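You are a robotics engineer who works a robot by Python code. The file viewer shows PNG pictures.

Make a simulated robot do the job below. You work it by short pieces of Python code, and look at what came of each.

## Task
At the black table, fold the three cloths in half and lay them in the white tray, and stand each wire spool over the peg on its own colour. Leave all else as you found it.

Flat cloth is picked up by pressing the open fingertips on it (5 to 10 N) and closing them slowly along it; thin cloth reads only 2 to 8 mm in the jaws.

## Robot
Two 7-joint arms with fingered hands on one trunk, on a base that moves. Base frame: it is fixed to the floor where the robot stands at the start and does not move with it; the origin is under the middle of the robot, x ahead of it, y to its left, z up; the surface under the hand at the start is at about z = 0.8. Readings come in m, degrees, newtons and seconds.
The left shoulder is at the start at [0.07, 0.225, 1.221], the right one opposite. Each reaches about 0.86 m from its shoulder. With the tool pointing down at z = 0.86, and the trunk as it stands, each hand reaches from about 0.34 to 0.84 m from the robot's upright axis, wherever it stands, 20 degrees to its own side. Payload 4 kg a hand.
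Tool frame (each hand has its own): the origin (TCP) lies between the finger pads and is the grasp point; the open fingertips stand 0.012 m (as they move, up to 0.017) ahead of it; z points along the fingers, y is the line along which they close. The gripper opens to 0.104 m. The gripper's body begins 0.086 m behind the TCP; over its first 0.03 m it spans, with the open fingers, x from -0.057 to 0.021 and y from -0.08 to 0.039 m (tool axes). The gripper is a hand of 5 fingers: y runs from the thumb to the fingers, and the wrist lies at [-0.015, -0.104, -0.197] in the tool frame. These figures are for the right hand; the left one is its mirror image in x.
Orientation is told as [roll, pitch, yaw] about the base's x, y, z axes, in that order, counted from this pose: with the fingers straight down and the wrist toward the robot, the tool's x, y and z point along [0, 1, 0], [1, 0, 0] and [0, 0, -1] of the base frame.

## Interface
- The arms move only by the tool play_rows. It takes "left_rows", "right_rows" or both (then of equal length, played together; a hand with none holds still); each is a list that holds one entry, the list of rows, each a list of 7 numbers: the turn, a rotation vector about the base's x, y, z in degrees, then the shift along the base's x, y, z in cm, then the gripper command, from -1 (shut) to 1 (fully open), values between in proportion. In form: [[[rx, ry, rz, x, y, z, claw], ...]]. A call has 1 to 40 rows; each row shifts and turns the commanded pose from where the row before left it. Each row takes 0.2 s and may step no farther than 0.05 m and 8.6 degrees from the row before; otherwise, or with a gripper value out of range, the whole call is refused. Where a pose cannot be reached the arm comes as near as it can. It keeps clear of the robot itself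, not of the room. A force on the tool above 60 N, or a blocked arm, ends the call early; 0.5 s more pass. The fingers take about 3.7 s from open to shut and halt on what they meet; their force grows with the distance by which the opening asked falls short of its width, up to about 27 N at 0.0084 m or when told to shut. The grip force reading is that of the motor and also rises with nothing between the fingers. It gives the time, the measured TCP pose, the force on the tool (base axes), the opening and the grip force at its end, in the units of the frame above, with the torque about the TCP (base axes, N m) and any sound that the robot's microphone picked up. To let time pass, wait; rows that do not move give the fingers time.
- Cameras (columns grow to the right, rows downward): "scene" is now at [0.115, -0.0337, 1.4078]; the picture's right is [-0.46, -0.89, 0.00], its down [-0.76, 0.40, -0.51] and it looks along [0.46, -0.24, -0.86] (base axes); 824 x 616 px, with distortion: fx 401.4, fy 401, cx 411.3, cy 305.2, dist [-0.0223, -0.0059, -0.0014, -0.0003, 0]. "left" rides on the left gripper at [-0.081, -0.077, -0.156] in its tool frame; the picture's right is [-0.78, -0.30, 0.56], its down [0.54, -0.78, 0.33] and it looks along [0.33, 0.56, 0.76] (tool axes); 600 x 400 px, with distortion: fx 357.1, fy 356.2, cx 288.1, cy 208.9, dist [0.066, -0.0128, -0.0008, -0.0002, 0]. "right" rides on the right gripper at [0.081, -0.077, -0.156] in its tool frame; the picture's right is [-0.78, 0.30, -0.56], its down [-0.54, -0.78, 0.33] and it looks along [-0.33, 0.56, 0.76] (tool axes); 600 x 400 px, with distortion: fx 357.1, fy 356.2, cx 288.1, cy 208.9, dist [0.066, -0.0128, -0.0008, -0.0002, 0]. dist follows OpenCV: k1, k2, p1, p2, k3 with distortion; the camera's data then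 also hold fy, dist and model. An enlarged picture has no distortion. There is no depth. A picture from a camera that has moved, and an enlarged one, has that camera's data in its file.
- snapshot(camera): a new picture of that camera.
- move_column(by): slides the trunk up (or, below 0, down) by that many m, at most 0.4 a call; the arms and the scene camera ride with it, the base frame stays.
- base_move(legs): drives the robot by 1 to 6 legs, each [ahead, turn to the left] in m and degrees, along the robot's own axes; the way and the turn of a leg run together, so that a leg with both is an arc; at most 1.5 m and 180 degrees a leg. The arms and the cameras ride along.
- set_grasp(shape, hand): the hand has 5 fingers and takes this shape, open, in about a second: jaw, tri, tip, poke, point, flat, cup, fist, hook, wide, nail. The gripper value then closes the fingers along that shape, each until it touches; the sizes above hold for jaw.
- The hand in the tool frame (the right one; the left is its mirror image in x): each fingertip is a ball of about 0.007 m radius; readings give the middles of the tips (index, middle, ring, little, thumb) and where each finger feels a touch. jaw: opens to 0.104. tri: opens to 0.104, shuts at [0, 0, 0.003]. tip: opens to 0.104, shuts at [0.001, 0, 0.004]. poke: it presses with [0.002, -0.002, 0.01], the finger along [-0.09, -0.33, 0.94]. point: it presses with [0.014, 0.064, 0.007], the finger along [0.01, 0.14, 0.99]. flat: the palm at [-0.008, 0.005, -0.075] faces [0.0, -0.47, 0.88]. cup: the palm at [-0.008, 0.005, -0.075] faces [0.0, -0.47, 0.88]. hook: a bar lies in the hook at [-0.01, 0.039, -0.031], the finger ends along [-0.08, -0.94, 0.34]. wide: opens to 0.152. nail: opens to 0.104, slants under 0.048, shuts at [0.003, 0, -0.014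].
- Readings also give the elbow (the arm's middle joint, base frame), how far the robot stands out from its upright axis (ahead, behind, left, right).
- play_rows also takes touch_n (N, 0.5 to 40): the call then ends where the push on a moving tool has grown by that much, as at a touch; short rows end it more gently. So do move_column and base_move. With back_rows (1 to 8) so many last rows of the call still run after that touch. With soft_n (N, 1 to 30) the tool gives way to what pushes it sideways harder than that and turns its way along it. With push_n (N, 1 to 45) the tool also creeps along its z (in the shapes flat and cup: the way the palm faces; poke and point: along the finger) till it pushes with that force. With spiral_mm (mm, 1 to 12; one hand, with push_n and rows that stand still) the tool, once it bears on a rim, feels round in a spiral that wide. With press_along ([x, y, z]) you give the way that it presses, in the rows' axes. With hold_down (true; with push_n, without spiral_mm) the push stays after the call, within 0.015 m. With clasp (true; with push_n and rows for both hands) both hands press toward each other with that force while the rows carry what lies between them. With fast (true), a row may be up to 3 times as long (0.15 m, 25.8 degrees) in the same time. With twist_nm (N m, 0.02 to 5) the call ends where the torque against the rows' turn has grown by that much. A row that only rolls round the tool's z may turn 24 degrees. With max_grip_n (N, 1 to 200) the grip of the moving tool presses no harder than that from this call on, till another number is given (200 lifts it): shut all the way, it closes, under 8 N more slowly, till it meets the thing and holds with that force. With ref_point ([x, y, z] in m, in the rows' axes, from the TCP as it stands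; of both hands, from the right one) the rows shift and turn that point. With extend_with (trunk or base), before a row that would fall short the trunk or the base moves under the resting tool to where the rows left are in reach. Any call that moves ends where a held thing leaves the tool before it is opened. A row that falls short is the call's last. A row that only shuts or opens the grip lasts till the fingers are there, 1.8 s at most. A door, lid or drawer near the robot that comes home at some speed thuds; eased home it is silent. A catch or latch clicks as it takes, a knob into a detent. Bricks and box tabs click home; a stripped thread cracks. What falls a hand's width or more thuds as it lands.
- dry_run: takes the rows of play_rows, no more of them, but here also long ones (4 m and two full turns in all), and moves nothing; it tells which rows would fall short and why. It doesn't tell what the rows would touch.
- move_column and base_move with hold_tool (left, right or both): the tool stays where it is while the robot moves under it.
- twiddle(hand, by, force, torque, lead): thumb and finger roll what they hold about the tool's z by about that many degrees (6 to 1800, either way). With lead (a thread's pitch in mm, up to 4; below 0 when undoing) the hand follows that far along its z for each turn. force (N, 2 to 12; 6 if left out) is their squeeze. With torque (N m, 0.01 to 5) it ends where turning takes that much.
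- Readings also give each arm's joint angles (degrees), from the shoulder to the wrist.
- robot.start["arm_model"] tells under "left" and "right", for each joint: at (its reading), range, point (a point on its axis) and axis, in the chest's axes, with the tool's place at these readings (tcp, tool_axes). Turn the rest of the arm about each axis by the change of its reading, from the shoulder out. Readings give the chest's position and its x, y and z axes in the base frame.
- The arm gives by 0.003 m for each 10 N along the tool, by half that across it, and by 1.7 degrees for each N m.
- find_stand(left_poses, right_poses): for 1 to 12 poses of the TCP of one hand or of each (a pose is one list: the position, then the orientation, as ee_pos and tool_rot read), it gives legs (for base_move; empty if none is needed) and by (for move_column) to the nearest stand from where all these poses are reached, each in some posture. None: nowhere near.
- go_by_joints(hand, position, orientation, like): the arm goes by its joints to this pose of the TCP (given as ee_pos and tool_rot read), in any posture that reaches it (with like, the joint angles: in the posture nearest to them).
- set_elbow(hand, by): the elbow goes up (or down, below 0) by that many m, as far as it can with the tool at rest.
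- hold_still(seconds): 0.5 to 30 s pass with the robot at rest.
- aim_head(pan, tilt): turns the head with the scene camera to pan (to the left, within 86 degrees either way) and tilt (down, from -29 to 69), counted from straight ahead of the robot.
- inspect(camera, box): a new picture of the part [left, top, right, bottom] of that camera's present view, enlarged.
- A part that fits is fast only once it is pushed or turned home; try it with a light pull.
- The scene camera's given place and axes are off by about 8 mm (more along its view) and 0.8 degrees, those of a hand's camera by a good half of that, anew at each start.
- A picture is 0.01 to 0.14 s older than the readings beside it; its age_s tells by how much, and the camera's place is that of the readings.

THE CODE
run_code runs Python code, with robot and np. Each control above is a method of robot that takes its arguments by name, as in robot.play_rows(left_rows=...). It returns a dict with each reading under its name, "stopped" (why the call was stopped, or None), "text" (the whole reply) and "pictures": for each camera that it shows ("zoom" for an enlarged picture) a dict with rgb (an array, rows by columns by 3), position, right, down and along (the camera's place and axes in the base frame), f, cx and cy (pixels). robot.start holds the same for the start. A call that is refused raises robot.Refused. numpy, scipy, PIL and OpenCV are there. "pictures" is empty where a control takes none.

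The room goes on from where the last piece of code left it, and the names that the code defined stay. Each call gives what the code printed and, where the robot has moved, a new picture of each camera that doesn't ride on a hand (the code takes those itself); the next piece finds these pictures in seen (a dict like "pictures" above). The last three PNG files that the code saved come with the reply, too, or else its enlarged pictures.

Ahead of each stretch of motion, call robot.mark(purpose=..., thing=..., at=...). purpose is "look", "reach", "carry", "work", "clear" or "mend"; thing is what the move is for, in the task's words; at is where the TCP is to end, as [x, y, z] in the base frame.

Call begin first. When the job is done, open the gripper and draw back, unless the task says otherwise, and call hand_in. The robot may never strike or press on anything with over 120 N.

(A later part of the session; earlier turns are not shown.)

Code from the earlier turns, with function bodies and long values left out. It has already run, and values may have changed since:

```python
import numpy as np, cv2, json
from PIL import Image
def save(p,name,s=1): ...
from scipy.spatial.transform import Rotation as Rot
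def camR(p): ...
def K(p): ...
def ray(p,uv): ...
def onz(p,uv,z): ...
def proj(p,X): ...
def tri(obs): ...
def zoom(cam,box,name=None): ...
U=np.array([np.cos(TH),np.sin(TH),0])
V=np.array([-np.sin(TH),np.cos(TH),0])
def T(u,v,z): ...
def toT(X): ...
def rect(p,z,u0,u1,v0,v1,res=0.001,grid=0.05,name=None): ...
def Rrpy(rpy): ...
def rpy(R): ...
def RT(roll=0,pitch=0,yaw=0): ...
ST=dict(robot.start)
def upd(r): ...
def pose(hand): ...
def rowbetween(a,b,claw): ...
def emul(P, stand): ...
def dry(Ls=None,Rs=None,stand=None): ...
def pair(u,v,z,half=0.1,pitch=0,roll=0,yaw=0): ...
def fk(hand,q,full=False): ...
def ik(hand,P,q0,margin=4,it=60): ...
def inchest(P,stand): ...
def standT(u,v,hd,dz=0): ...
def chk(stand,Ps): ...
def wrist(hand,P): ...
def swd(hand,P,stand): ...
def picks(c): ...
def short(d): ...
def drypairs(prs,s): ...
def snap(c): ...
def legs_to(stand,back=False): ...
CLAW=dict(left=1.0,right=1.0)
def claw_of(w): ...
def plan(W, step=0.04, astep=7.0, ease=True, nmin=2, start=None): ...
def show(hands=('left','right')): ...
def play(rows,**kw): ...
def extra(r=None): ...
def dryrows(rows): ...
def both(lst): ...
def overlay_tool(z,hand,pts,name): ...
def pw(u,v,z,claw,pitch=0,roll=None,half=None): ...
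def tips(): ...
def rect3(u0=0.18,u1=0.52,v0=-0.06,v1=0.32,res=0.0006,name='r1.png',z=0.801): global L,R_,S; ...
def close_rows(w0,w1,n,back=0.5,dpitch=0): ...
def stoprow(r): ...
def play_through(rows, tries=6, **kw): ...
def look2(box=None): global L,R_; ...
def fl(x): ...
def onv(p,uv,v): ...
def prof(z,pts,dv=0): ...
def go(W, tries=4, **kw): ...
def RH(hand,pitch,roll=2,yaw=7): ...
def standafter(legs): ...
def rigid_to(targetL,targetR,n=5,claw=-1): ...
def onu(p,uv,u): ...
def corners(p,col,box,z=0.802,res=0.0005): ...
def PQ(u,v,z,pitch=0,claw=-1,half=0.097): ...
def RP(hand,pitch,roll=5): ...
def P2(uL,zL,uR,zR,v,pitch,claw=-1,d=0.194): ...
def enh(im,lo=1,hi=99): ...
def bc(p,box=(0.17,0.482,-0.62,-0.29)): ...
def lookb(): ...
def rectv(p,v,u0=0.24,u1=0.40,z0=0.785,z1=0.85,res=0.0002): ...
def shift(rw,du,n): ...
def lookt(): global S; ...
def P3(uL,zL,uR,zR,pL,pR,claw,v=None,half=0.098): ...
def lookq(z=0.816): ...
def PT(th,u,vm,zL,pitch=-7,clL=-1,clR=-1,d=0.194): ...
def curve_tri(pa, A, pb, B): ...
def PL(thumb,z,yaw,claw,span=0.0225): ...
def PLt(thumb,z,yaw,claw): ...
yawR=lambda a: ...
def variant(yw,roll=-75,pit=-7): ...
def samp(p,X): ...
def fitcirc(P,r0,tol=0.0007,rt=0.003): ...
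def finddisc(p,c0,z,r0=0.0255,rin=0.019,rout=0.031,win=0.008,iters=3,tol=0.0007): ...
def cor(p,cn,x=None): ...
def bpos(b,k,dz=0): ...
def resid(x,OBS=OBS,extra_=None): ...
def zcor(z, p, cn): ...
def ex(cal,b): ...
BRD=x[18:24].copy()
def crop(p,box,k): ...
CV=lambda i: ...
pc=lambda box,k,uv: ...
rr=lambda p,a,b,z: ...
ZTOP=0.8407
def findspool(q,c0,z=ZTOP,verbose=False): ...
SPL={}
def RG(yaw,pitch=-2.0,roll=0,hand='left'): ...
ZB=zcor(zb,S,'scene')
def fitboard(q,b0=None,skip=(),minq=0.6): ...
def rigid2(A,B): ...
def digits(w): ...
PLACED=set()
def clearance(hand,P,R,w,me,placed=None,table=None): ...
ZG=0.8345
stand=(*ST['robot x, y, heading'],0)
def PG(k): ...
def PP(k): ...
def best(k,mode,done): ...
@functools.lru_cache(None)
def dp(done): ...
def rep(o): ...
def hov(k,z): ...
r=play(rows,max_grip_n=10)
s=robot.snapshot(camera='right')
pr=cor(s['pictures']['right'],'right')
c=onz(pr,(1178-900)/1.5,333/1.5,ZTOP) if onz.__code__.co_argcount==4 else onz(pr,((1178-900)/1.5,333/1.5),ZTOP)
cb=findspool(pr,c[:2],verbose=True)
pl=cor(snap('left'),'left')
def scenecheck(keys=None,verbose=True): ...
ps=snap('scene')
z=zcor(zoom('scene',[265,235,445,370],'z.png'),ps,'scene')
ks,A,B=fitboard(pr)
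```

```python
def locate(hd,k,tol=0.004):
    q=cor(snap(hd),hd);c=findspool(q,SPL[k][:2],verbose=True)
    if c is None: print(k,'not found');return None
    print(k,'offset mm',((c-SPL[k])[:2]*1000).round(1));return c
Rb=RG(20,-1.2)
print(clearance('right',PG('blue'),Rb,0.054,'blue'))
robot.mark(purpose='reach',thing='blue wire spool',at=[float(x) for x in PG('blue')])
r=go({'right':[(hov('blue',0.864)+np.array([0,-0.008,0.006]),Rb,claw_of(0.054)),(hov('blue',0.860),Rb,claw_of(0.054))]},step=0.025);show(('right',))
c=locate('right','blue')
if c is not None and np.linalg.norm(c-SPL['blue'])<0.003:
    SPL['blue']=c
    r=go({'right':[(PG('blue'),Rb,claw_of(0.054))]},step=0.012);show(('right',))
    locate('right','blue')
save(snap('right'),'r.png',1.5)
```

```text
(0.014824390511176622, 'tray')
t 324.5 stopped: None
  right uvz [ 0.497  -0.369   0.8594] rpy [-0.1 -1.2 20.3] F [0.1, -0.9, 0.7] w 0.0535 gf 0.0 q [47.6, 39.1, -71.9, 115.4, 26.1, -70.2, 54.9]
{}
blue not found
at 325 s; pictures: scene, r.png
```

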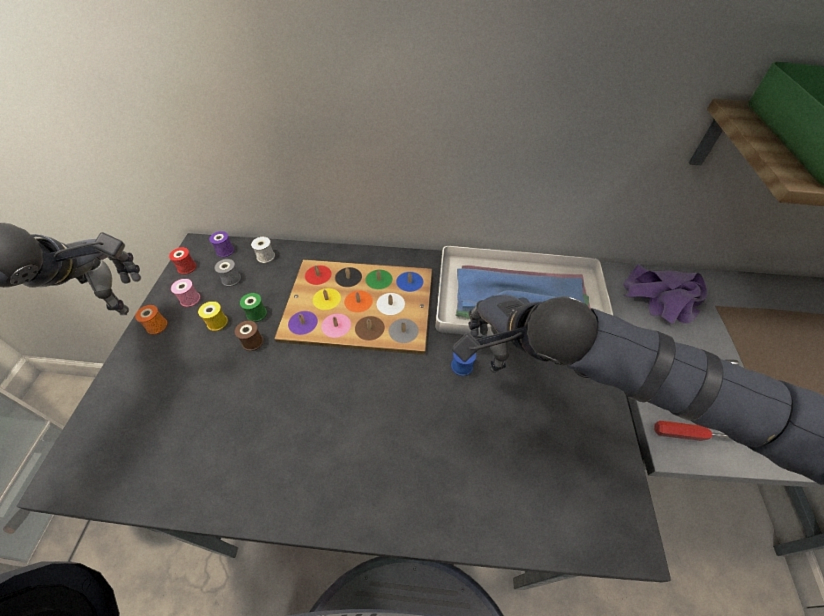

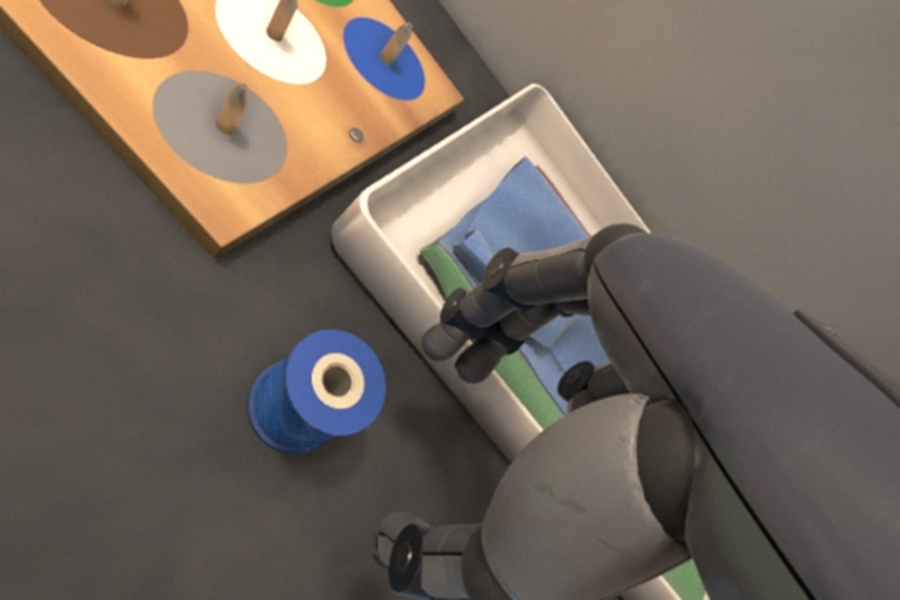

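```python
print(r['text'][:1800])
p=snap('right');pr=cor(p,'right')
c=onz(pr,337/1.5,381/1.5,ZTOP) if onz.__code__.co_argcount==4 else onz(pr,(337/1.5,381/1.5),ZTOP)
print(toT(c));cb=findspool(pr,c[:2],verbose=True)
zoom('right',[250,80,450,300],'z1.png');zoom('right',[130,180,350,400],'z2.png');zoom('scene',[425,235,625,385],'z3.png')
tips()
```

```text
time: 324.5
left_ee_pos: [0.5312, 0.1742, 0.9025]
left_tool_rot: [-0.2, -1.5, 13.3]
left_wrist_force: [1.2, -1.3, 0.7]
left_wrist_torque: [0.28, 0.2, 0.41]
left_grip_width: 0.054
left_finger_force: 0.2
left_shape: tri
left_fingertips: [[-0.0091, 0.0335, 0.0036], [0.0092, 0.0334, 0.0039], [0.0249, -0.0064, -0.0556], [0.0366, -0.0077, -0.0619], [0.0006, -0.0351, 0.0033]]
left_joint angles: [74.2, 84.8, -95.0, 98.2, 53.9, -40.6, 52.3]
left_elbow: [0.141, 0.245, 1.206]
right_ee_pos: [0.4506, -0.4245, 0.8594]
right_tool_rot: [-0.1, -1.2, 13.6]
right_wrist_force: [0.1, -0.9, 0.7]
right_wrist_torque: [0.31, 0.1, 0.11]
right_grip_width: 0.0535
right_finger_force: 0.0
right_shape: tri
right_fingertips: [[0.0091, 0.0344, 0.0037], [-0.0086, 0.0335, 0.0038], [-0.0247, -0.008, -0.0553], [-0.0363, -0.0083, -0.0623], [0.0005, -0.0349, 0.0033]]
right_joint angles: [47.6, 39.1, -71.9, 115.4, 26.1, -70.2, 54.9]
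right_elbow: [0.198, -0.736, 1.045]
right joints allow a turn about the tool's z of: [60.0, -220.0]
trunk travel left (down, up): [-0.717, 0.223]
robot x, y, heading: [-0.0314, -0.2923, -5.7]
stands out: [0.57, 0.27, 0.61, 0.49]
chest position: [-0.031, -0.2922, 1.2209]
chest axes: [[0.9949, -0.1006, -0.0001], [0.1006, 0.9949, -0.0001], [0.0002, 0.0001, 1.0]]
head pan, tilt: [5.1, 52.0]
[ 0.4918 -0.3354  0.8407]
{'hole': ([0.4919, -0.335], 0.0056, 1.0), 'ring': ([0.4925, -0.3354], 0.0101, 1.0), 'flange': ([0.4925, -0.3354], 0.0191, 1.0)}
left [0.28, 0.2, 0.41]
[[0.5419 0.2379 0.8998]
 [0.5356 0.2551 0.8994]
 [0.4913 0.2559 0.9578]
 [0.4859 0.2664 0.964 ]
 [0.4742 0.2236 0.8983]]
right [0.31, 0.1, 0.11]
[[ 0.5262 -0.3485  0.8564]
 [ 0.5315 -0.3655  0.8563]
 [ 0.497  -0.3953  0.9146]
 [ 0.5006 -0.4063  0.9216]
 [ 0.4642 -0.3806  0.8554]]
at 325 s; pictures: z1.png, z2.png, z3.png
```

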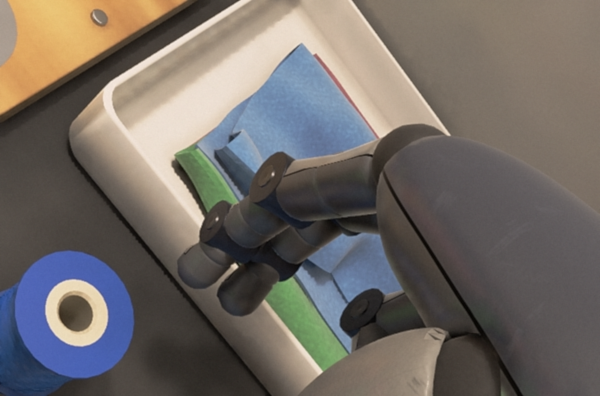

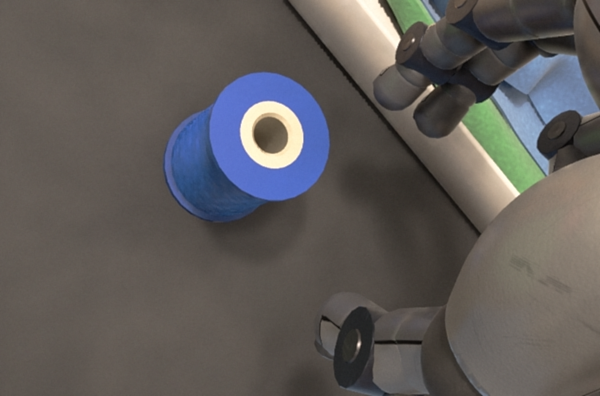

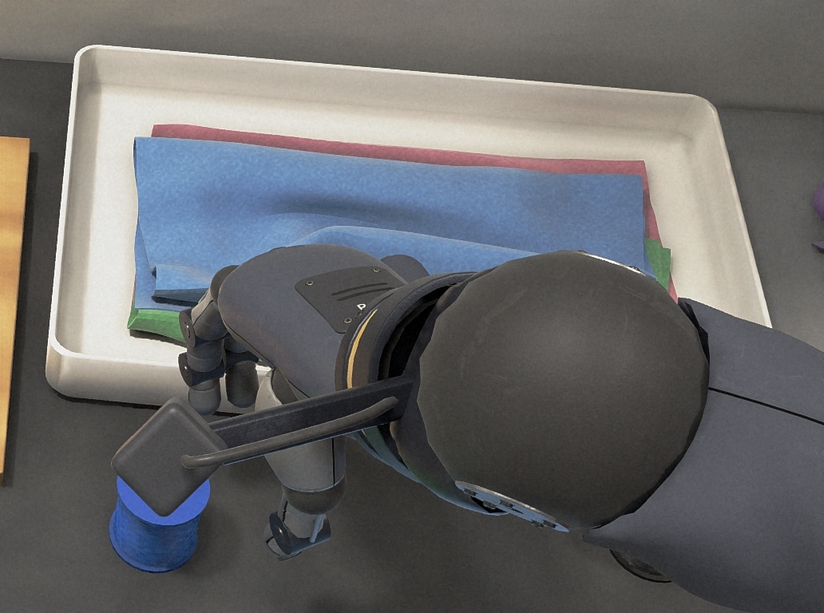

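```python
SPL['blue']=cb
def track(hd,k,span=0.07):
    q=cor(snap(hd),hd)
    for d in np.arange(0,span,0.004):
        f=finddisc(q,(SPL[k]+d*(-0.125*U+0.992*V))[:2],ZTOP,r0=0.006,rin=0.003,rout=0.0083,win=0.004,tol=0.0005)
        if f and f[2]>0.7 and abs(f[1]-0.0056)<0.0008:
            c=findspool(q,f[0],verbose=True);print('moved mm',((c-SPL[k])[:2]*1000).round(1));return c
upd(robot.hold_still(seconds=1.0));print(ST['time'])
c=track('right','blue')
save(snap('right'),'r.png',1.5);zoom('scene',[425,235,625,385],'z3.png')
```

```text
325.5
{'hole': ([0.4922, -0.3355], 0.0057, 1.0), 'ring': ([0.4927, -0.3359], 0.0101, 1.0), 'flange': ([0.4927, -0.3359], 0.0191, 1.0)}
moved mm [ 0.2 -0.5]
at 326 s; pictures: scene, r.png, z3.png
```

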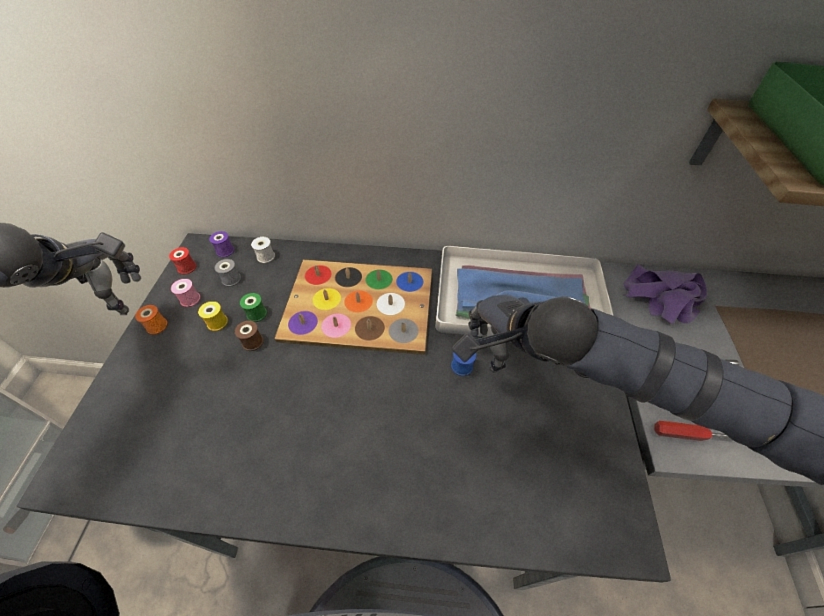

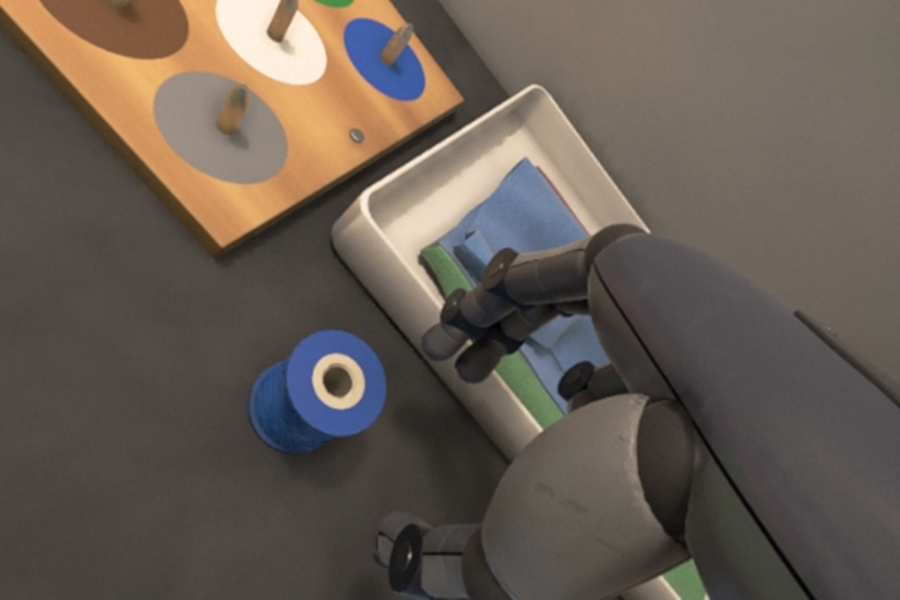

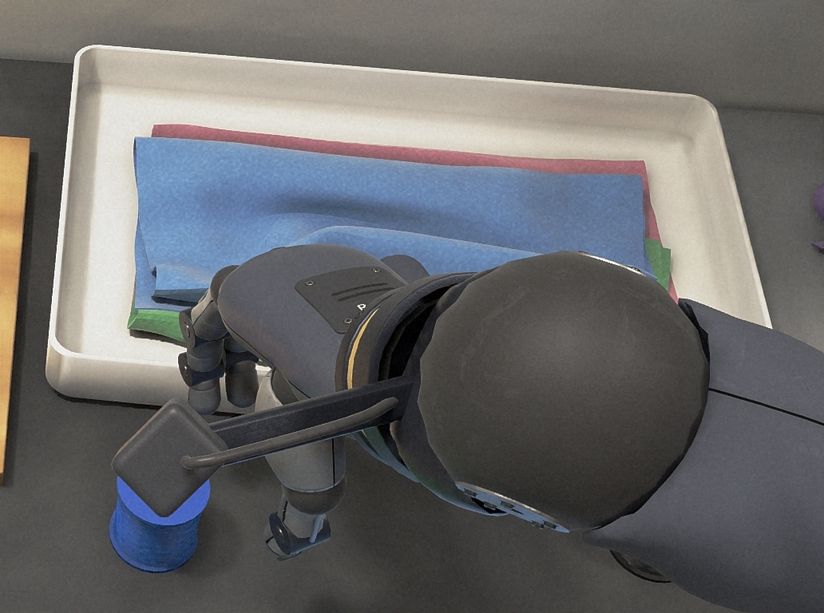

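```python
SPL['blue']=c
robot.mark(purpose='reach',thing='blue wire spool',at=[float(x) for x in PG('blue')])
r=go({'right':[(hov('blue',0.859),Rb,claw_of(0.054))]},step=0.02);show(('right',))
c=locate('right','blue')
if c is not None and np.linalg.norm(c-SPL['blue'])<0.003:
    SPL['blue']=c
    r=go({'right':[(PG('blue'),Rb,claw_of(0.054))]},step=0.012);show(('right',))
    locate('right','blue')
save(snap('right'),'r.png',1.5)
```

```text
t 326.8 stopped: None
  right uvz [ 0.4924 -0.3363  0.8596] rpy [-0.2 -1.3 19.8] F [1.3, -1.3, 0.2] w 0.0535 gf 0.0 q [47.5, 33.4, -72.5, 114.1, 23.4, -74.2, 57.0]
{'hole': ([0.4913, -0.3355], 0.0056, 1.0), 'ring': ([0.492, -0.3359], 0.0101, 1.0), 'flange': ([0.492, -0.3359], 0.0192, 1.0)}
blue offset mm [-0.7  0.1]
t 328.0 stopped: None
  right uvz [ 0.492  -0.3357  0.8341] rpy [-0.1 -1.2 19.8] F [0.9, -0.9, 2.5] w 0.0535 gf 0.1 q [46.0, 33.1, -74.5, 111.5, 20.9, -70.9, 58.0]
{'hole': ([0.4911, -0.3352], 0.0056, 1.0), 'ring': ([0.4919, -0.3356], 0.0101, 1.0), 'flange': ([0.4918, -0.3356], 0.0191, 1.0)}
blue offset mm [-0.1  0.3]
at 328 s; pictures: scene, r.png
```

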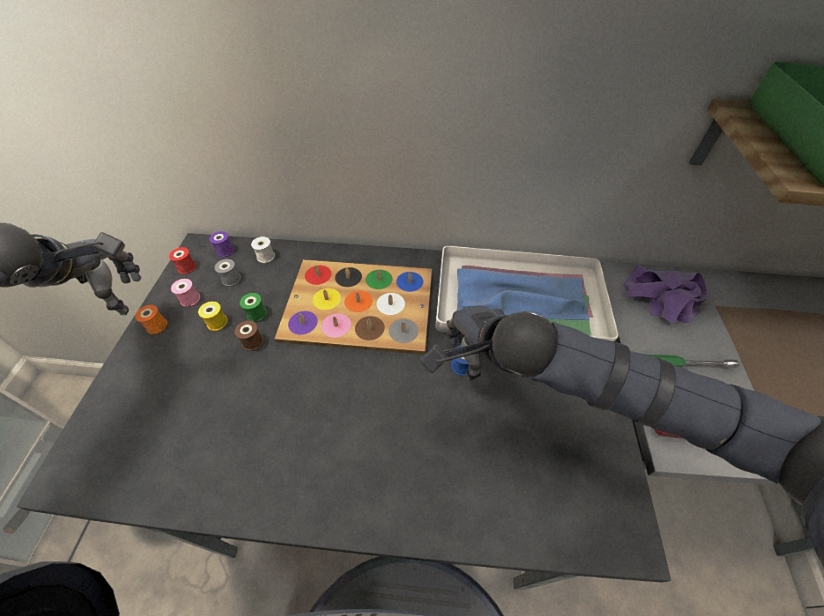

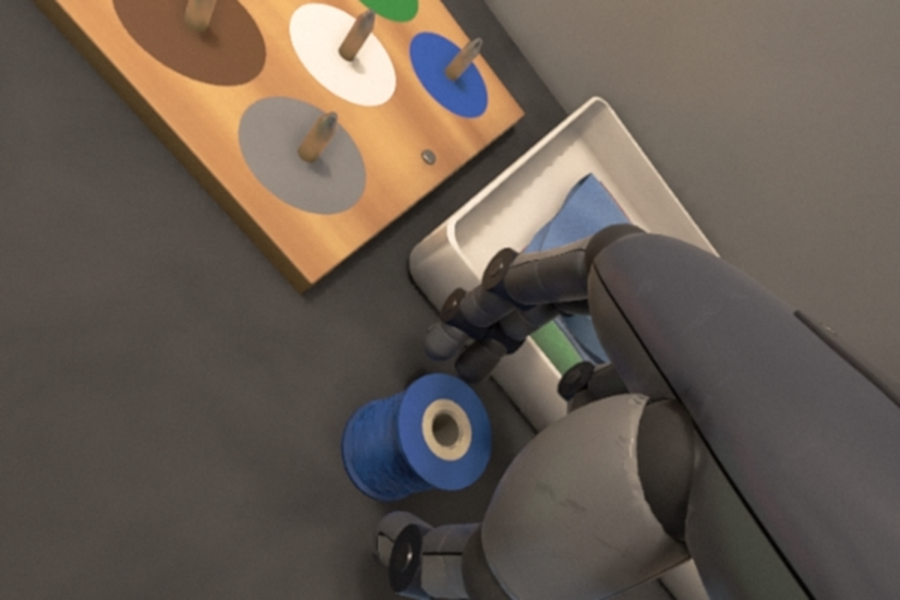

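```python
def grip(hd,n=10,w=0.02):
    r=play({hd:[[0,0,0,0,0,0,claw_of(w)]]},max_grip_n=n);return r
r=grip('right');show(('right',));print(ST['right_fingertips'],ST.get('right_touch'))
c=locate('right','blue');p,R=pose('right');print('in hand mm',(R.T@(c-p)*1000).round(1))
zoom('right',[200,180,420,400],'z2.png')
```

```text
t 329.3 stopped: None
  right uvz [ 0.4921 -0.3357  0.8342] rpy [-0.1 -1.3 19.8] F [0.2, -1.1, 2.5] w 0.0314 gf 10.0 q [46.0, 33.1, -74.5, 111.5, 20.9, -70.9, 58.0]
[[0.0082, 0.0211, 0.0047], [-0.0091, 0.021, 0.0036], [-0.0253, -0.0071, -0.0594], [-0.0358, -0.0082, -0.0669], [0.0004, -0.0232, 0.0013]] [[0.0067, 0.0171, 0.0043], [-0.0067, 0.0169, 0.0036], None, None, [-0.0004, -0.0185, 0.0029]]
{'hole': ([0.4921, -0.3362], 0.0055, 1.0), 'ring': ([0.4929, -0.3367], 0.0101, 1.0), 'flange': ([0.4928, -0.3367], 0.0191, 0.96)}
blue offset mm [ 0.8 -0.9]
in hand mm [-1.2  0.5 -6.5]
at 329 s; pictures: scene, z2.png
```

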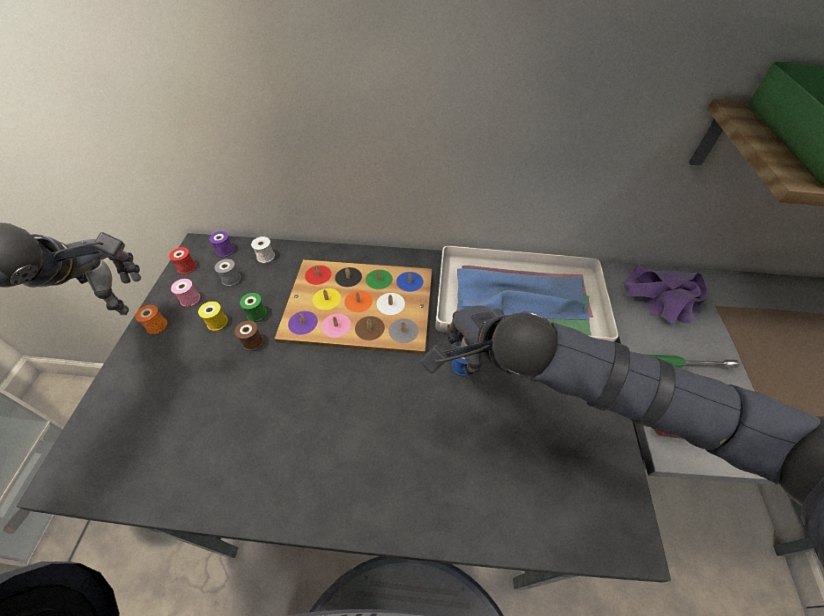

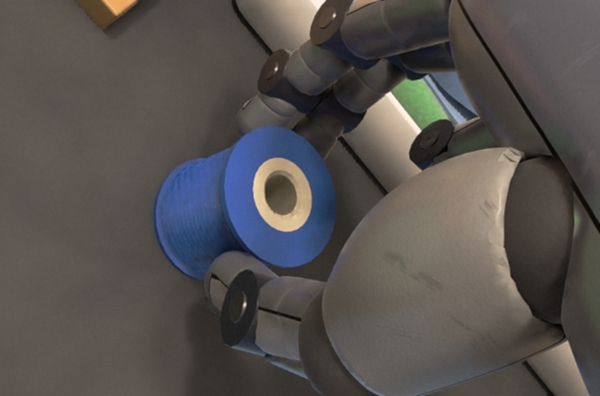

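```python
INH={}
def inhand(hd,c):
    p,R=pose(hd);INH[hd]=(R.T@(c-p),R.T@np.array([0,0,1.0]))
inhand('right',c)
Zg=zoom('right',[200,180,420,400])
def tcp_for(hd,k,R,ztop):
    return np.r_[bpos(BRD,k)[:2],ztop]-R@INH[hd][0]
def carry_rows(hd,k,Rp,zhov=0.8855):
    p,R=pose(hd);cl=CLAW[hd];E=tcp_for(hd,k,Rp,zhov)
    sl=lambda t:Rot.from_rotvec(Rot.from_matrix(Rp@R.T).as_rotvec()*t).as_matrix()@R
    d=E-p;d[2]=0;L=np.linalg.norm(d);e=d/L
    W=[(p+[0,0,0.03],R,cl),(np.r_[(p+e*0.012)[:2],0.893],sl(0.03),cl),(np.r_[(p+d*0.5)[:2],0.912],sl(0.5),cl),(np.r_[(E-e*0.012)[:2],0.901],sl(0.98),cl),(E,Rp,cl)]
    return plan({hd:W},step=0.03),E
rows,E=carry_rows('right','blue',RG(20,-1.2));print(len(rows['right']),dryrows(rows))
robot.mark(purpose='carry',thing='blue wire spool',at=[float(x) for x in E-[0,0,0.032]])
r=play(rows);show(('right',));print(ST['right_fingertips'],ST.get('right_touch'))
def heldcheck(hd,k):
    p,R=pose(hd);c0=p+R@INH[hd][0];q=cor(snap(hd),hd)
    c=findspool(q,c0[:2],z=c0[2],verbose=True)
    print('in hand before',(INH[hd][0]*1000).round(1),'now',None if c is None else (R.T@(c-p)*1000).round(1),'to peg',None if c is None else ((c-bpos(BRD,k))[:2]*1000).round(1))
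    ks,A,B=fitboard(q,minq=0.45);print('board',ks,((B-A)*1000).round(1).tolist() if len(ks) else '')
    return c,q
c,q=heldcheck('right','blue')
Zh=zoom('right',[200,180,420,400])
Image.fromarray(np.hstack([Zg['rgb'],Zh['rgb']]).astype(np.uint8)).save('z2.png')
save(snap('right'),'r.png',1.5);zoom('scene',[350,230,470,320],'z3.png')
```

```text
12 {'every row is in reach': ''}
t 332.2 stopped: None
  right uvz [ 0.6674 -0.2237  0.8785] rpy [ 0.3 -1.1 19.8] F [-0.9, -0.5, 1.3] w 0.031 gf 10.1 q [62.7, 3.7, -70.1, 61.8, 34.7, -60.5, 39.9]
[[0.0082, 0.0211, 0.0047], [-0.0091, 0.021, 0.0036], [-0.0258, -0.0037, -0.0644], [-0.0374, -0.0057, -0.071], [-0.0008, -0.0239, 0.0017]] [[0.0068, 0.017, 0.004], [-0.0073, 0.0169, 0.0042], None, None, [-0.0016, -0.0192, 0.0031]]
{'hole': ([0.6672, -0.2248], 0.0056, 1.0), 'ring': ([0.6679, -0.2252], 0.0101, 1.0), 'flange': ([0.6678, -0.2251], 0.019, 0.88)}
in hand before [-1.2  0.5 -6.5] now [-1.6  0.2 -6.5] to peg [ 0.3 -1. ]
board ['black', 'green', 'blue', 'orange', 'white'] [[-0.6, 0.5], [-0.7, 0.5], [-0.7, 0.4], [-0.8, 0.5], [-0.8, 0.5]]
at 332 s; pictures: scene, z2.png, r.png, z3.png
```

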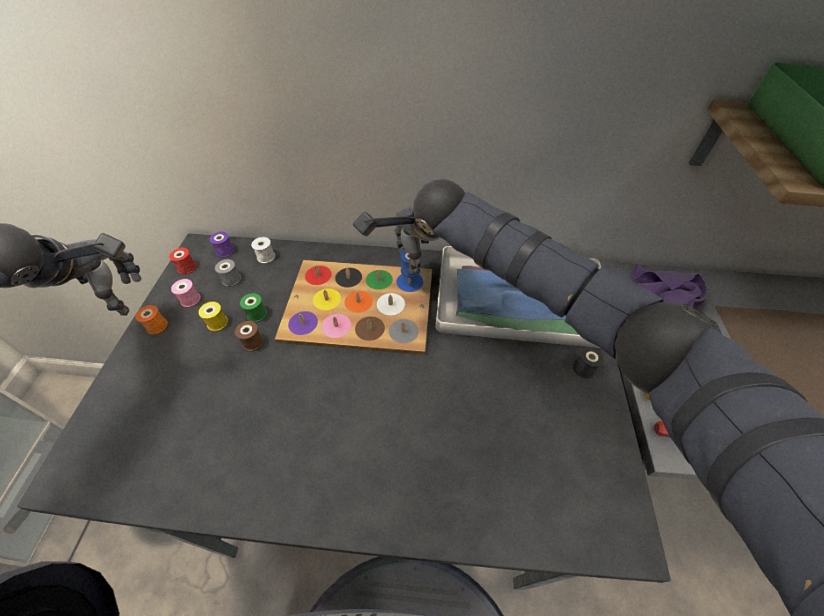

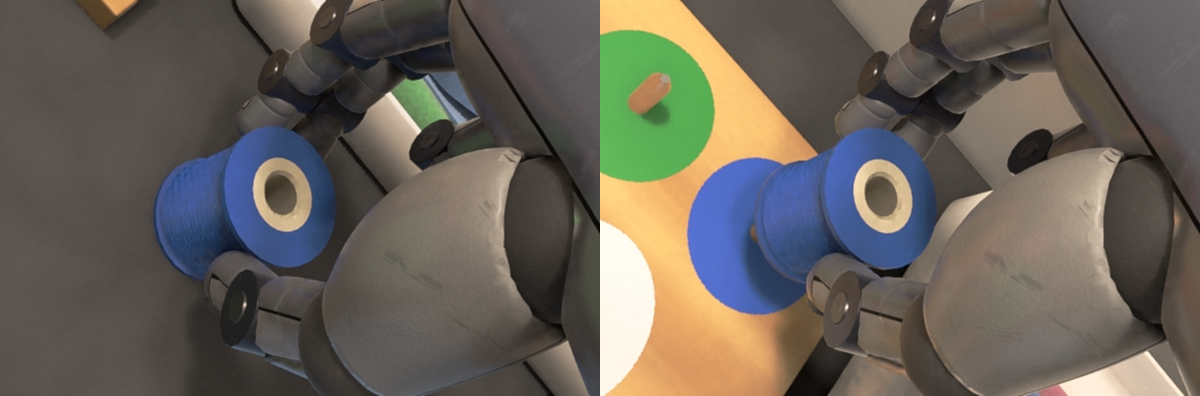

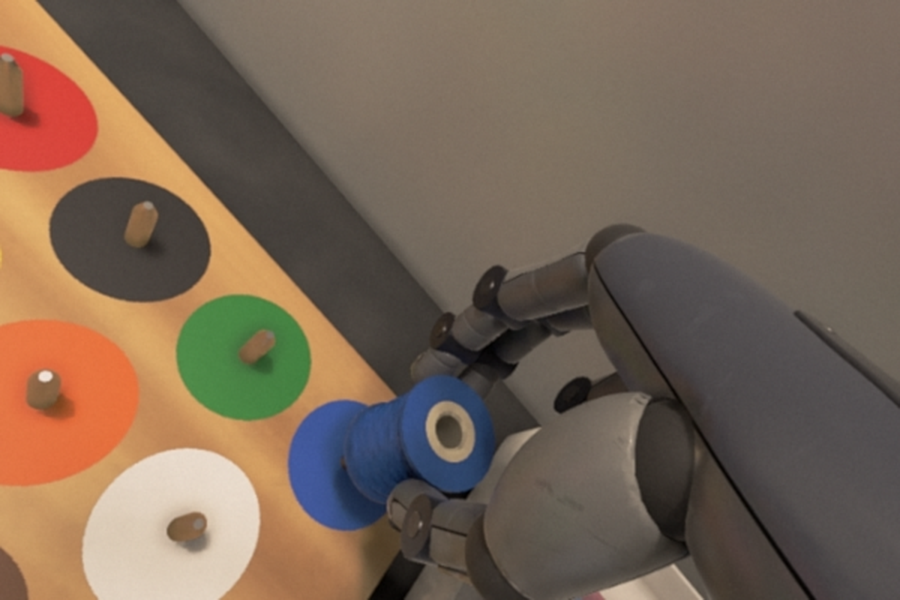

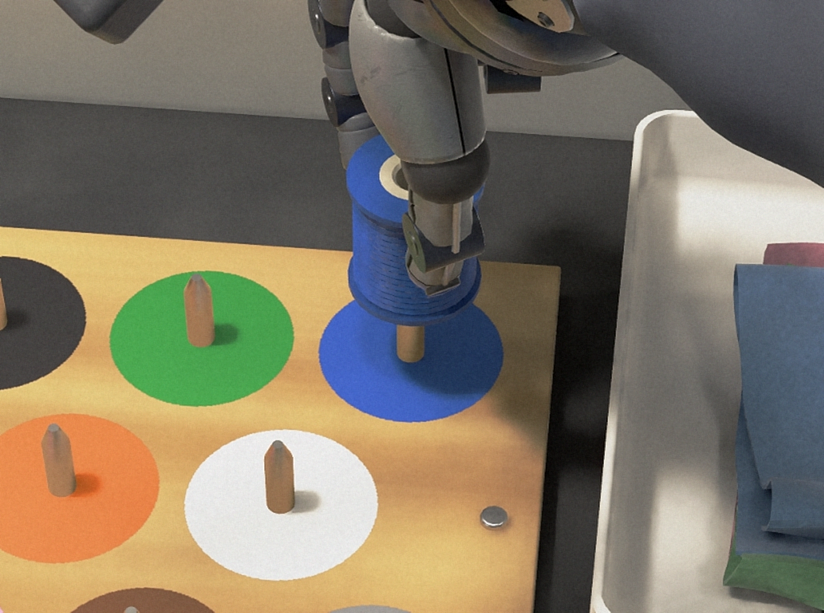

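```python
def lower(hd,k,c,q,zend=0.8533):
    ks,A,B=fitboard(q,minq=0.45);db=np.median(B-A,0) if len(ks) else np.zeros(2)
    d=bpos(BRD,k)[:2]+db-c[:2];dz=zend-c[2];cl=CLAW[hd];n=6
    zs=np.array([0.12,0.18,0.2,0.2,0.19,0.11])*dz
    rows=[[0,0,0,float(d[0]*100*(i==0)),float(d[1]*100*(i==0)),float(z*100),cl] for i,z in enumerate(zs)]
    return play({hd:rows},touch_n=7)
r=lower('right','blue',c,q);show(('right',));print(ST['right_fingertips'],ST.get('right_touch'))
c,q=heldcheck('right','blue')
zoom('right',[200,180,420,400],'z2.png');zoom('scene',[350,230,470,320],'z3.png')
```

```text
t 333.9 stopped: None
  right uvz [ 0.6658 -0.2215  0.8476] rpy [ 0.3 -1.1 19.8] F [-0.3, 1.9, 1.4] w 0.031 gf 10.3 q [60.3, 2.5, -70.8, 58.5, 32.7, -56.8, 40.0]
[[0.0082, 0.0211, 0.0047], [-0.0091, 0.021, 0.0036], [-0.0258, -0.0037, -0.0644], [-0.0374, -0.0057, -0.071], [-0.0008, -0.0239, 0.0017]] [[0.0067, 0.0164, 0.0041], [-0.0082, 0.017, 0.004], None, None, [-0.0012, -0.0186, 0.0033]]
{'hole': ([0.6657, -0.2227], 0.0056, 1.0), 'ring': ([0.6665, -0.2231], 0.0101, 1.0), 'flange': ([0.6664, -0.2231], 0.0192, 0.82)}
in hand before [-1.2  0.5 -6.5] now [-1.7  0.3 -6.5] to peg [-0.8  1.3]
board ['black', 'green', 'blue', 'orange', 'white'] [[-0.4, 0.5], [-0.5, 0.5], [-0.5, 0.5], [-0.7, 0.6], [-0.7, 0.5]]
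at 334 s; pictures: scene, z2.png, z3.png
```

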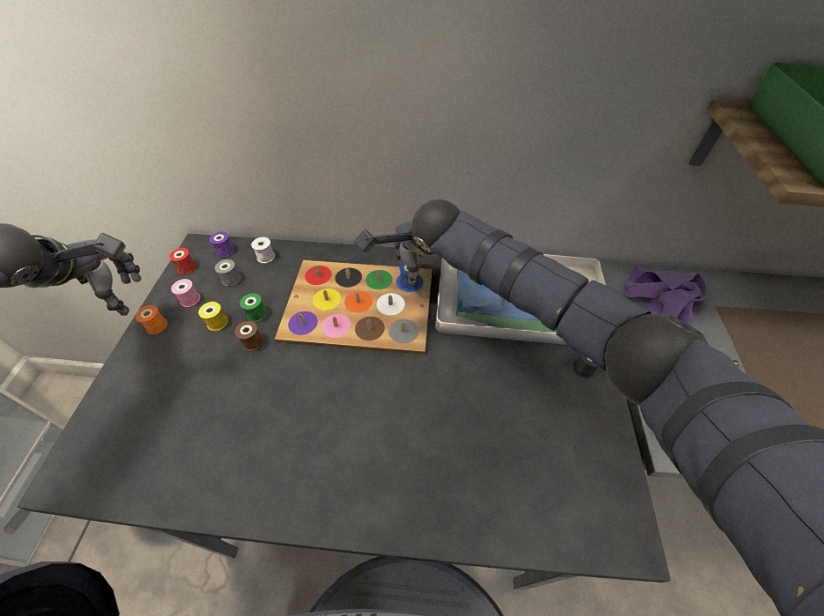

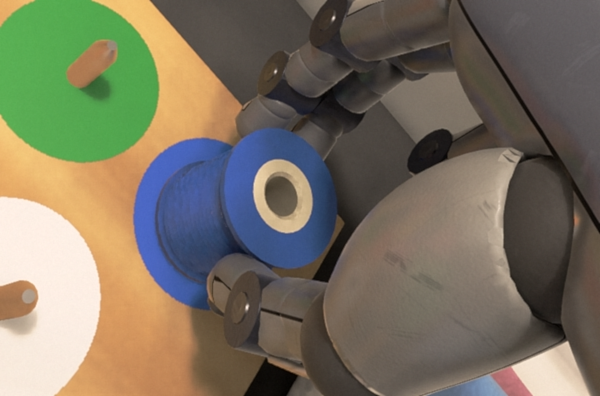

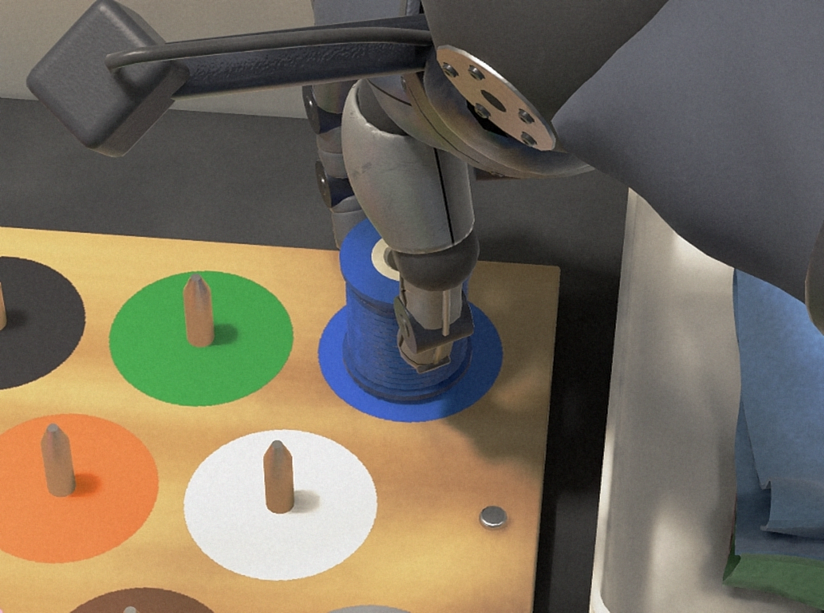

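```python
def release(hd,w=0.05):
    return play({hd:[[0,0,0,0,0,0,claw_of(w)]]})
def reach_rows(hd,k,Rk,w=0.054,zh=0.860,zmid=0.905,start=None):
    p,R=start or pose(hd);cl=CLAW[hd];E=hov(k,zh);c2=claw_of(w)
    sl=lambda t:Rot.from_rotvec(Rot.from_matrix(Rk@R.T).as_rotvec()*t).as_matrix()@R
    d=E-p;d[2]=0;L=np.linalg.norm(d);e=d/L
    W=[(p+[0,0,0.026],R,cl),(np.r_[(p+e*0.015)[:2],0.892],sl(0.03),cl),(np.r_[(p+d*0.5)[:2],zmid],sl(0.5),c2),(np.r_[(E-e*0.015)[:2],0.878],sl(0.97),c2),(E,Rk,c2)]
    return plan({hd:W},step=0.035,start={hd:(p,R)})
Rk=RG(45,-1.2);print(clearance('right',PG('black'),Rk,0.052,'black'))
rows=reach_rows('right','black',Rk,0.052);d=dryrows(rows);print(len(rows['right']),d)
if 'every row is in reach' in d:
    robot.mark(purpose='clear',thing='blue wire spool',at=[float(x) for x in pose('right')[0]+[0,0,0.03]])
    r=release('right');show(('right',));PLACED.add('blue')
    robot.mark(purpose='reach',thing='black wire spool',at=[float(x) for x in PG('black')])
    r=play(reach_rows('right','black',Rk,0.052));show(('right',))
    c=locate('right','black')
    save(snap('right'),'r.png',1.5);zoom('scene',[350,230,470,320],'z3.png')
```

```text
(0.004747124474506198, 'tray')
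14 {'every row is in reach': ''}
t 335.4 stopped: None
  right uvz [ 0.6662 -0.2222  0.8474] rpy [ 0.3 -1.1 19.8] F [-0.7, 1.9, 1.9] w 0.0493 gf 0.0 q [60.3, 2.6, -70.8, 58.5, 32.8, -56.8, 39.9]
t 338.7 stopped: None
  right uvz [ 0.5138 -0.5487  0.8604] rpy [-0.1 -1.3 44.9] F [1.1, 0.7, 2.0] w 0.0509 gf 0.0 q [45.7, 65.5, -64.8, 104.8, 75.4, -41.2, -10.0]
{'hole': ([0.5128, -0.5477], 0.0056, 1.0), 'ring': ([0.5135, -0.548], 0.0101, 1.0)}
black offset mm [-1.   0.1]
at 339 s; pictures: scene, r.png, z3.png
```

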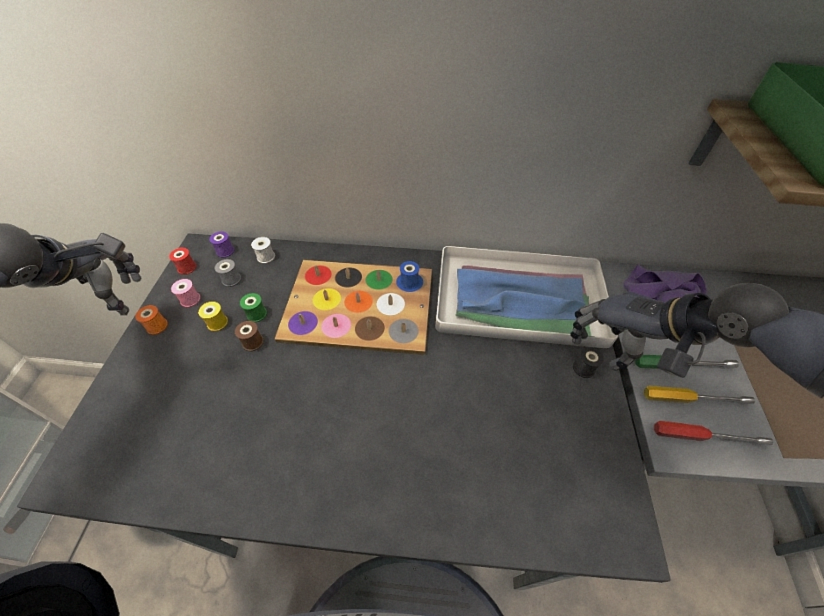

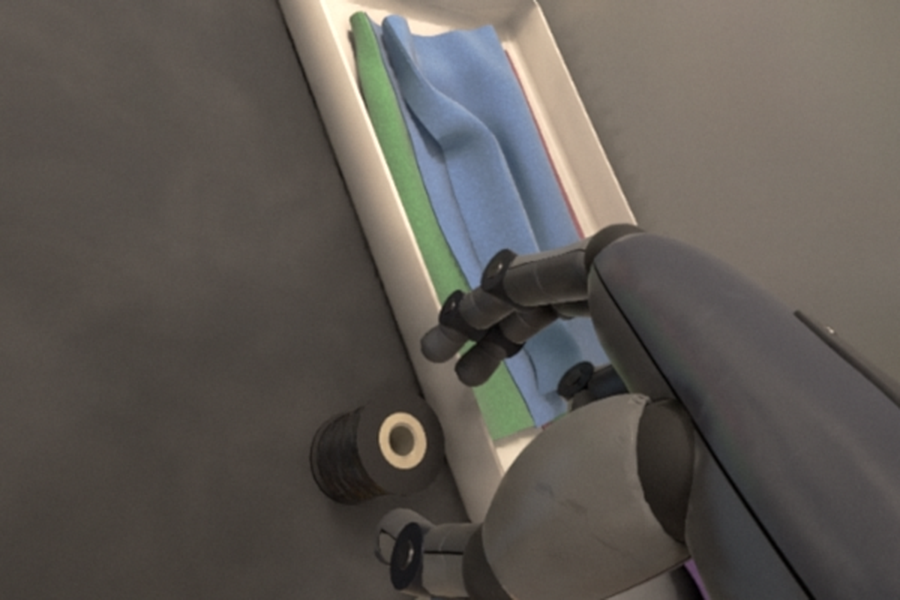

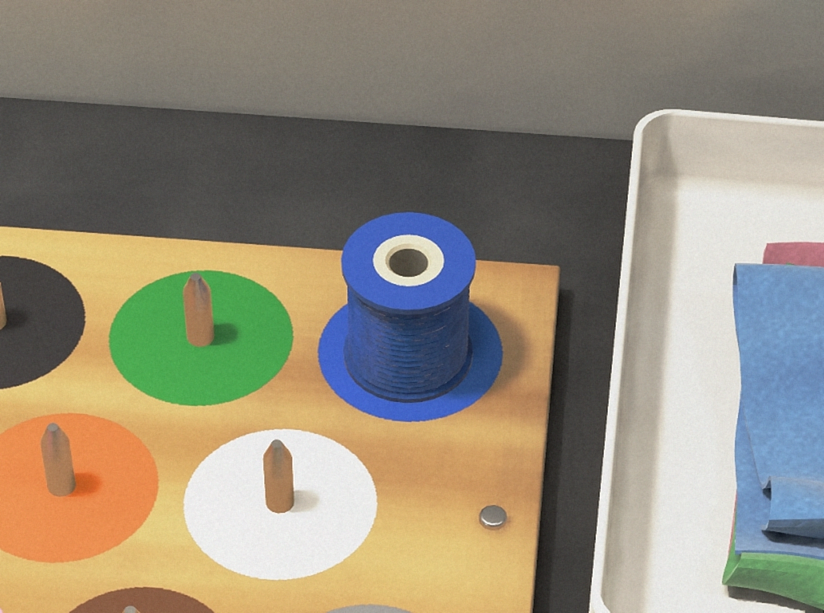

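```python
SPL['black']=c
for y in(20,25,30,35):
    Rp=RG(y,-1.2);print(y,round(swd('right',(PP('black'),Rp),stand),3),clearance('right',PP('black'),Rp,0.05,'black'),short(dry(Rs=[(PP('black')+[0,0,0.06],Rp),(PP('black')+[0,0,0.03],Rp),(PP('black'),Rp)])))
```

```text
20 0.638 (0.017236985354933933, 'peg') {'right hand would fall short': "row 2, 3 (row 2: the arm would meet the robot's body; short by 0.01 m and 0.0 degrees; the last pose is in reach with the trunk moved by -0.05 m; with extend_with the robot looks for a place from which the rows are in reach)"}
25 0.637 (0.01637899227071644, 'peg') {'right hand would fall short': "row 3 (row 3: the arm would meet the robot's body; short by 0.03 m and 0.0 degrees; the last pose is in reach with the trunk moved by -0.05 m; with extend_with the robot looks for a place from which the rows are in reach)"}
30 0.637 (0.016211692881646124, 'peg') {'right hand would fall short': "row 3 (row 3: the arm would meet the robot's body; short by 0.023 m and 0.0 degrees; the last pose is in reach with the trunk moved by -0.05 m; with extend_with the robot looks for a place from which the rows are in reach)"}
35 0.638 (0.016742750920823564, 'peg') {'right hand would fall short': "row 3 (row 3: the arm would meet the robot's body; short by 0.02 m and 0.0 degrees; the last pose is in reach with the trunk moved by -0.05 m; with extend_with the robot looks for a place from which the rows are in reach)"}
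at 339 s; pictures: scene
```

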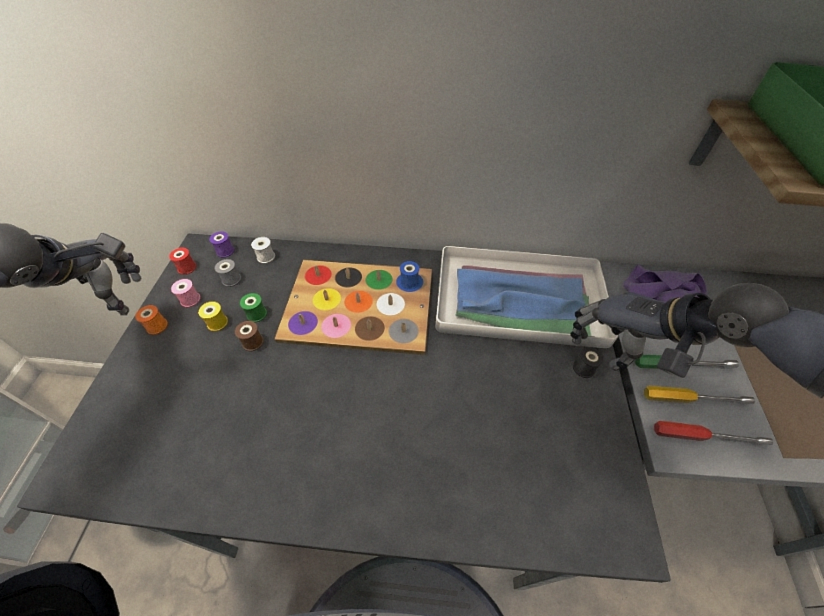

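```python
for dz in(0,-0.025,-0.04):
  for pit in(-1.2,-4):
    for y in(25,35):
        Rp=RG(y,pit);st=(*ST['robot x, y, heading'],dz)
        d=short(dry(Rs=[(PP('black')+[0,0,0.06],Rp),(PP('black')+[0,0,0.03],Rp),(PP('black')-[0,0,0.002],Rp)],stand=st))
        print(dz,pit,y,round(swd('right',(PP('black'),Rp),st),3),str(d)[:130])
```

```text
0 -1.2 25 0.638 {'right hand would fall short': "row 3 (row 3: the arm would meet the robot's body; short by 0.032 m and 0.0 degrees; the last pos
0 -1.2 35 0.639 {'right hand would fall short': "row 3 (row 3: the arm would meet the robot's body; short by 0.021 m and 0.0 degrees; the last pos
0 -4 25 0.63 {'every row is in reach': ''}
0 -4 35 0.631 {'every row is in reach': ''}
-0.025 -1.2 25 0.631 {'right hand would fall short': "row 3 (row 3: the arm would meet the robot's body; short by 0.005 m and 0.0 degrees; the last pos
-0.025 -1.2 35 0.632 {'every row is in reach': ''}
-0.025 -4 25 0.624 {'every row is in reach': ''}
-0.025 -4 35 0.624 {'every row is in reach': ''}
-0.04 -1.2 25 0.628 {'every row is in reach': ''}
-0.04 -1.2 35 0.629 {'every row is in reach': ''}
-0.04 -4 25 0.62 {'every row is in reach': ''}
-0.04 -4 35 0.621 {'every row is in reach': ''}
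at 339 s; pictures: scene
```

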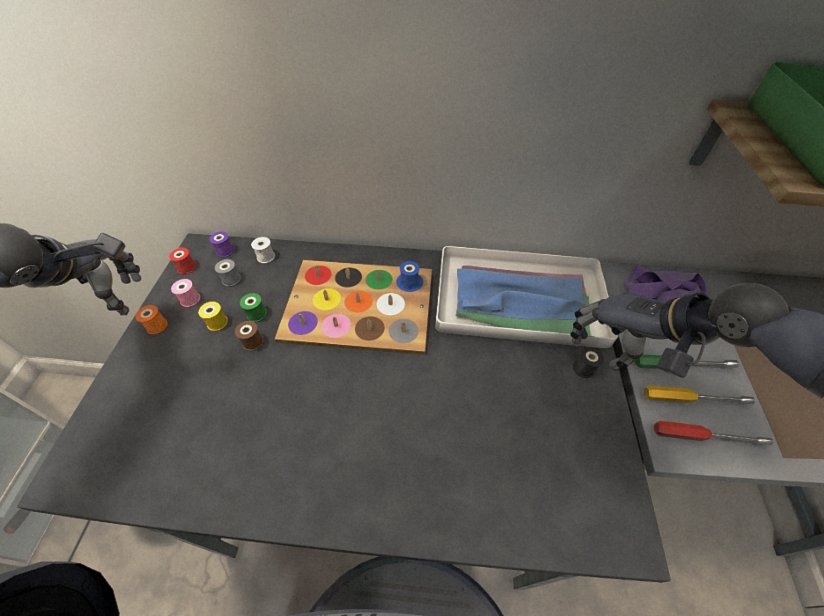

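```python
Rk=RG(45,-4.5);print(clearance('right',PG('black'),Rk,0.052,'black'))
def down_and_grip(hd,k,Rk,zg=ZG):
    r=go({hd:[(np.r_[SPL[k][:2],zg],Rk,CLAW[hd])]},step=0.012);show((hd,))
    c=locate(hd,k)
    if r['stopped'] or c is None or np.linalg.norm(c-SPL[k])>0.003: print('not gripping');return False
    r=grip(hd);show((hd,));print(ST[hd+'_fingertips'][0:2],ST[hd+'_fingertips'][4],ST.get(hd+'_touch'))
    c=locate(hd,k)
    if c is None: return False
    inhand(hd,c);print('in hand mm',(INH[hd][0]*1000).round(1))
    global Zg
    Zg=zoom(hd,ZB[hd]);return True
ZB={'right':[200,180,420,400],'left':[160,180,380,400]}
ok=down_and_grip('right','black',Rk)
save(Zg,'z2.png')
rows,E=carry_rows('right','black',RG(30,-4.5));print(len(rows['right']),dryrows({'right':rows['right']+[[0,0,0,0,0,-1.7,CLAW['right']]]*2}))
```

```text
(0.006099047298451883, 'tray')
t 340.1 stopped: None
  right uvz [ 0.5137 -0.5473  0.8344] rpy [ 0.  -4.2 45.5] F [0.9, -1.0, 1.3] w 0.0509 gf 0.0 q [43.5, 65.1, -67.4, 102.2, 77.1, -33.8, -14.3]
{'hole': ([0.5123, -0.5477], 0.0056, 1.0), 'ring': ([0.5133, -0.5479], 0.0101, 1.0)}
black offset mm [-0.2  0.1]
t 341.4 stopped: None
  right uvz [ 0.5135 -0.5473  0.8342] rpy [ 0.  -4.1 45.5] F [0.7, -1.0, 0.9] w 0.0304 gf 10.4 q [43.5, 65.1, -67.4, 102.2, 77.0, -33.8, -14.2]
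[[0.0091, 0.0209, 0.0043], [-0.0084, 0.0209, 0.0032]] [0.0005, -0.0238, 0.0027] [[0.0084, 0.016, 0.0035], [-0.0072, 0.016, 0.0037], None, None, [0.0012, -0.0187, 0.0028]]
{'hole': ([0.5119, -0.5481], 0.0056, 0.86), 'ring': ([0.5129, -0.5483], 0.0102, 1.0)}
black offset mm [-0.6 -0.3]
in hand mm [-0.3 -0.6 -6.6]
20 {'every row is in reach': ''}
at 341 s; pictures: scene, z2.png
```

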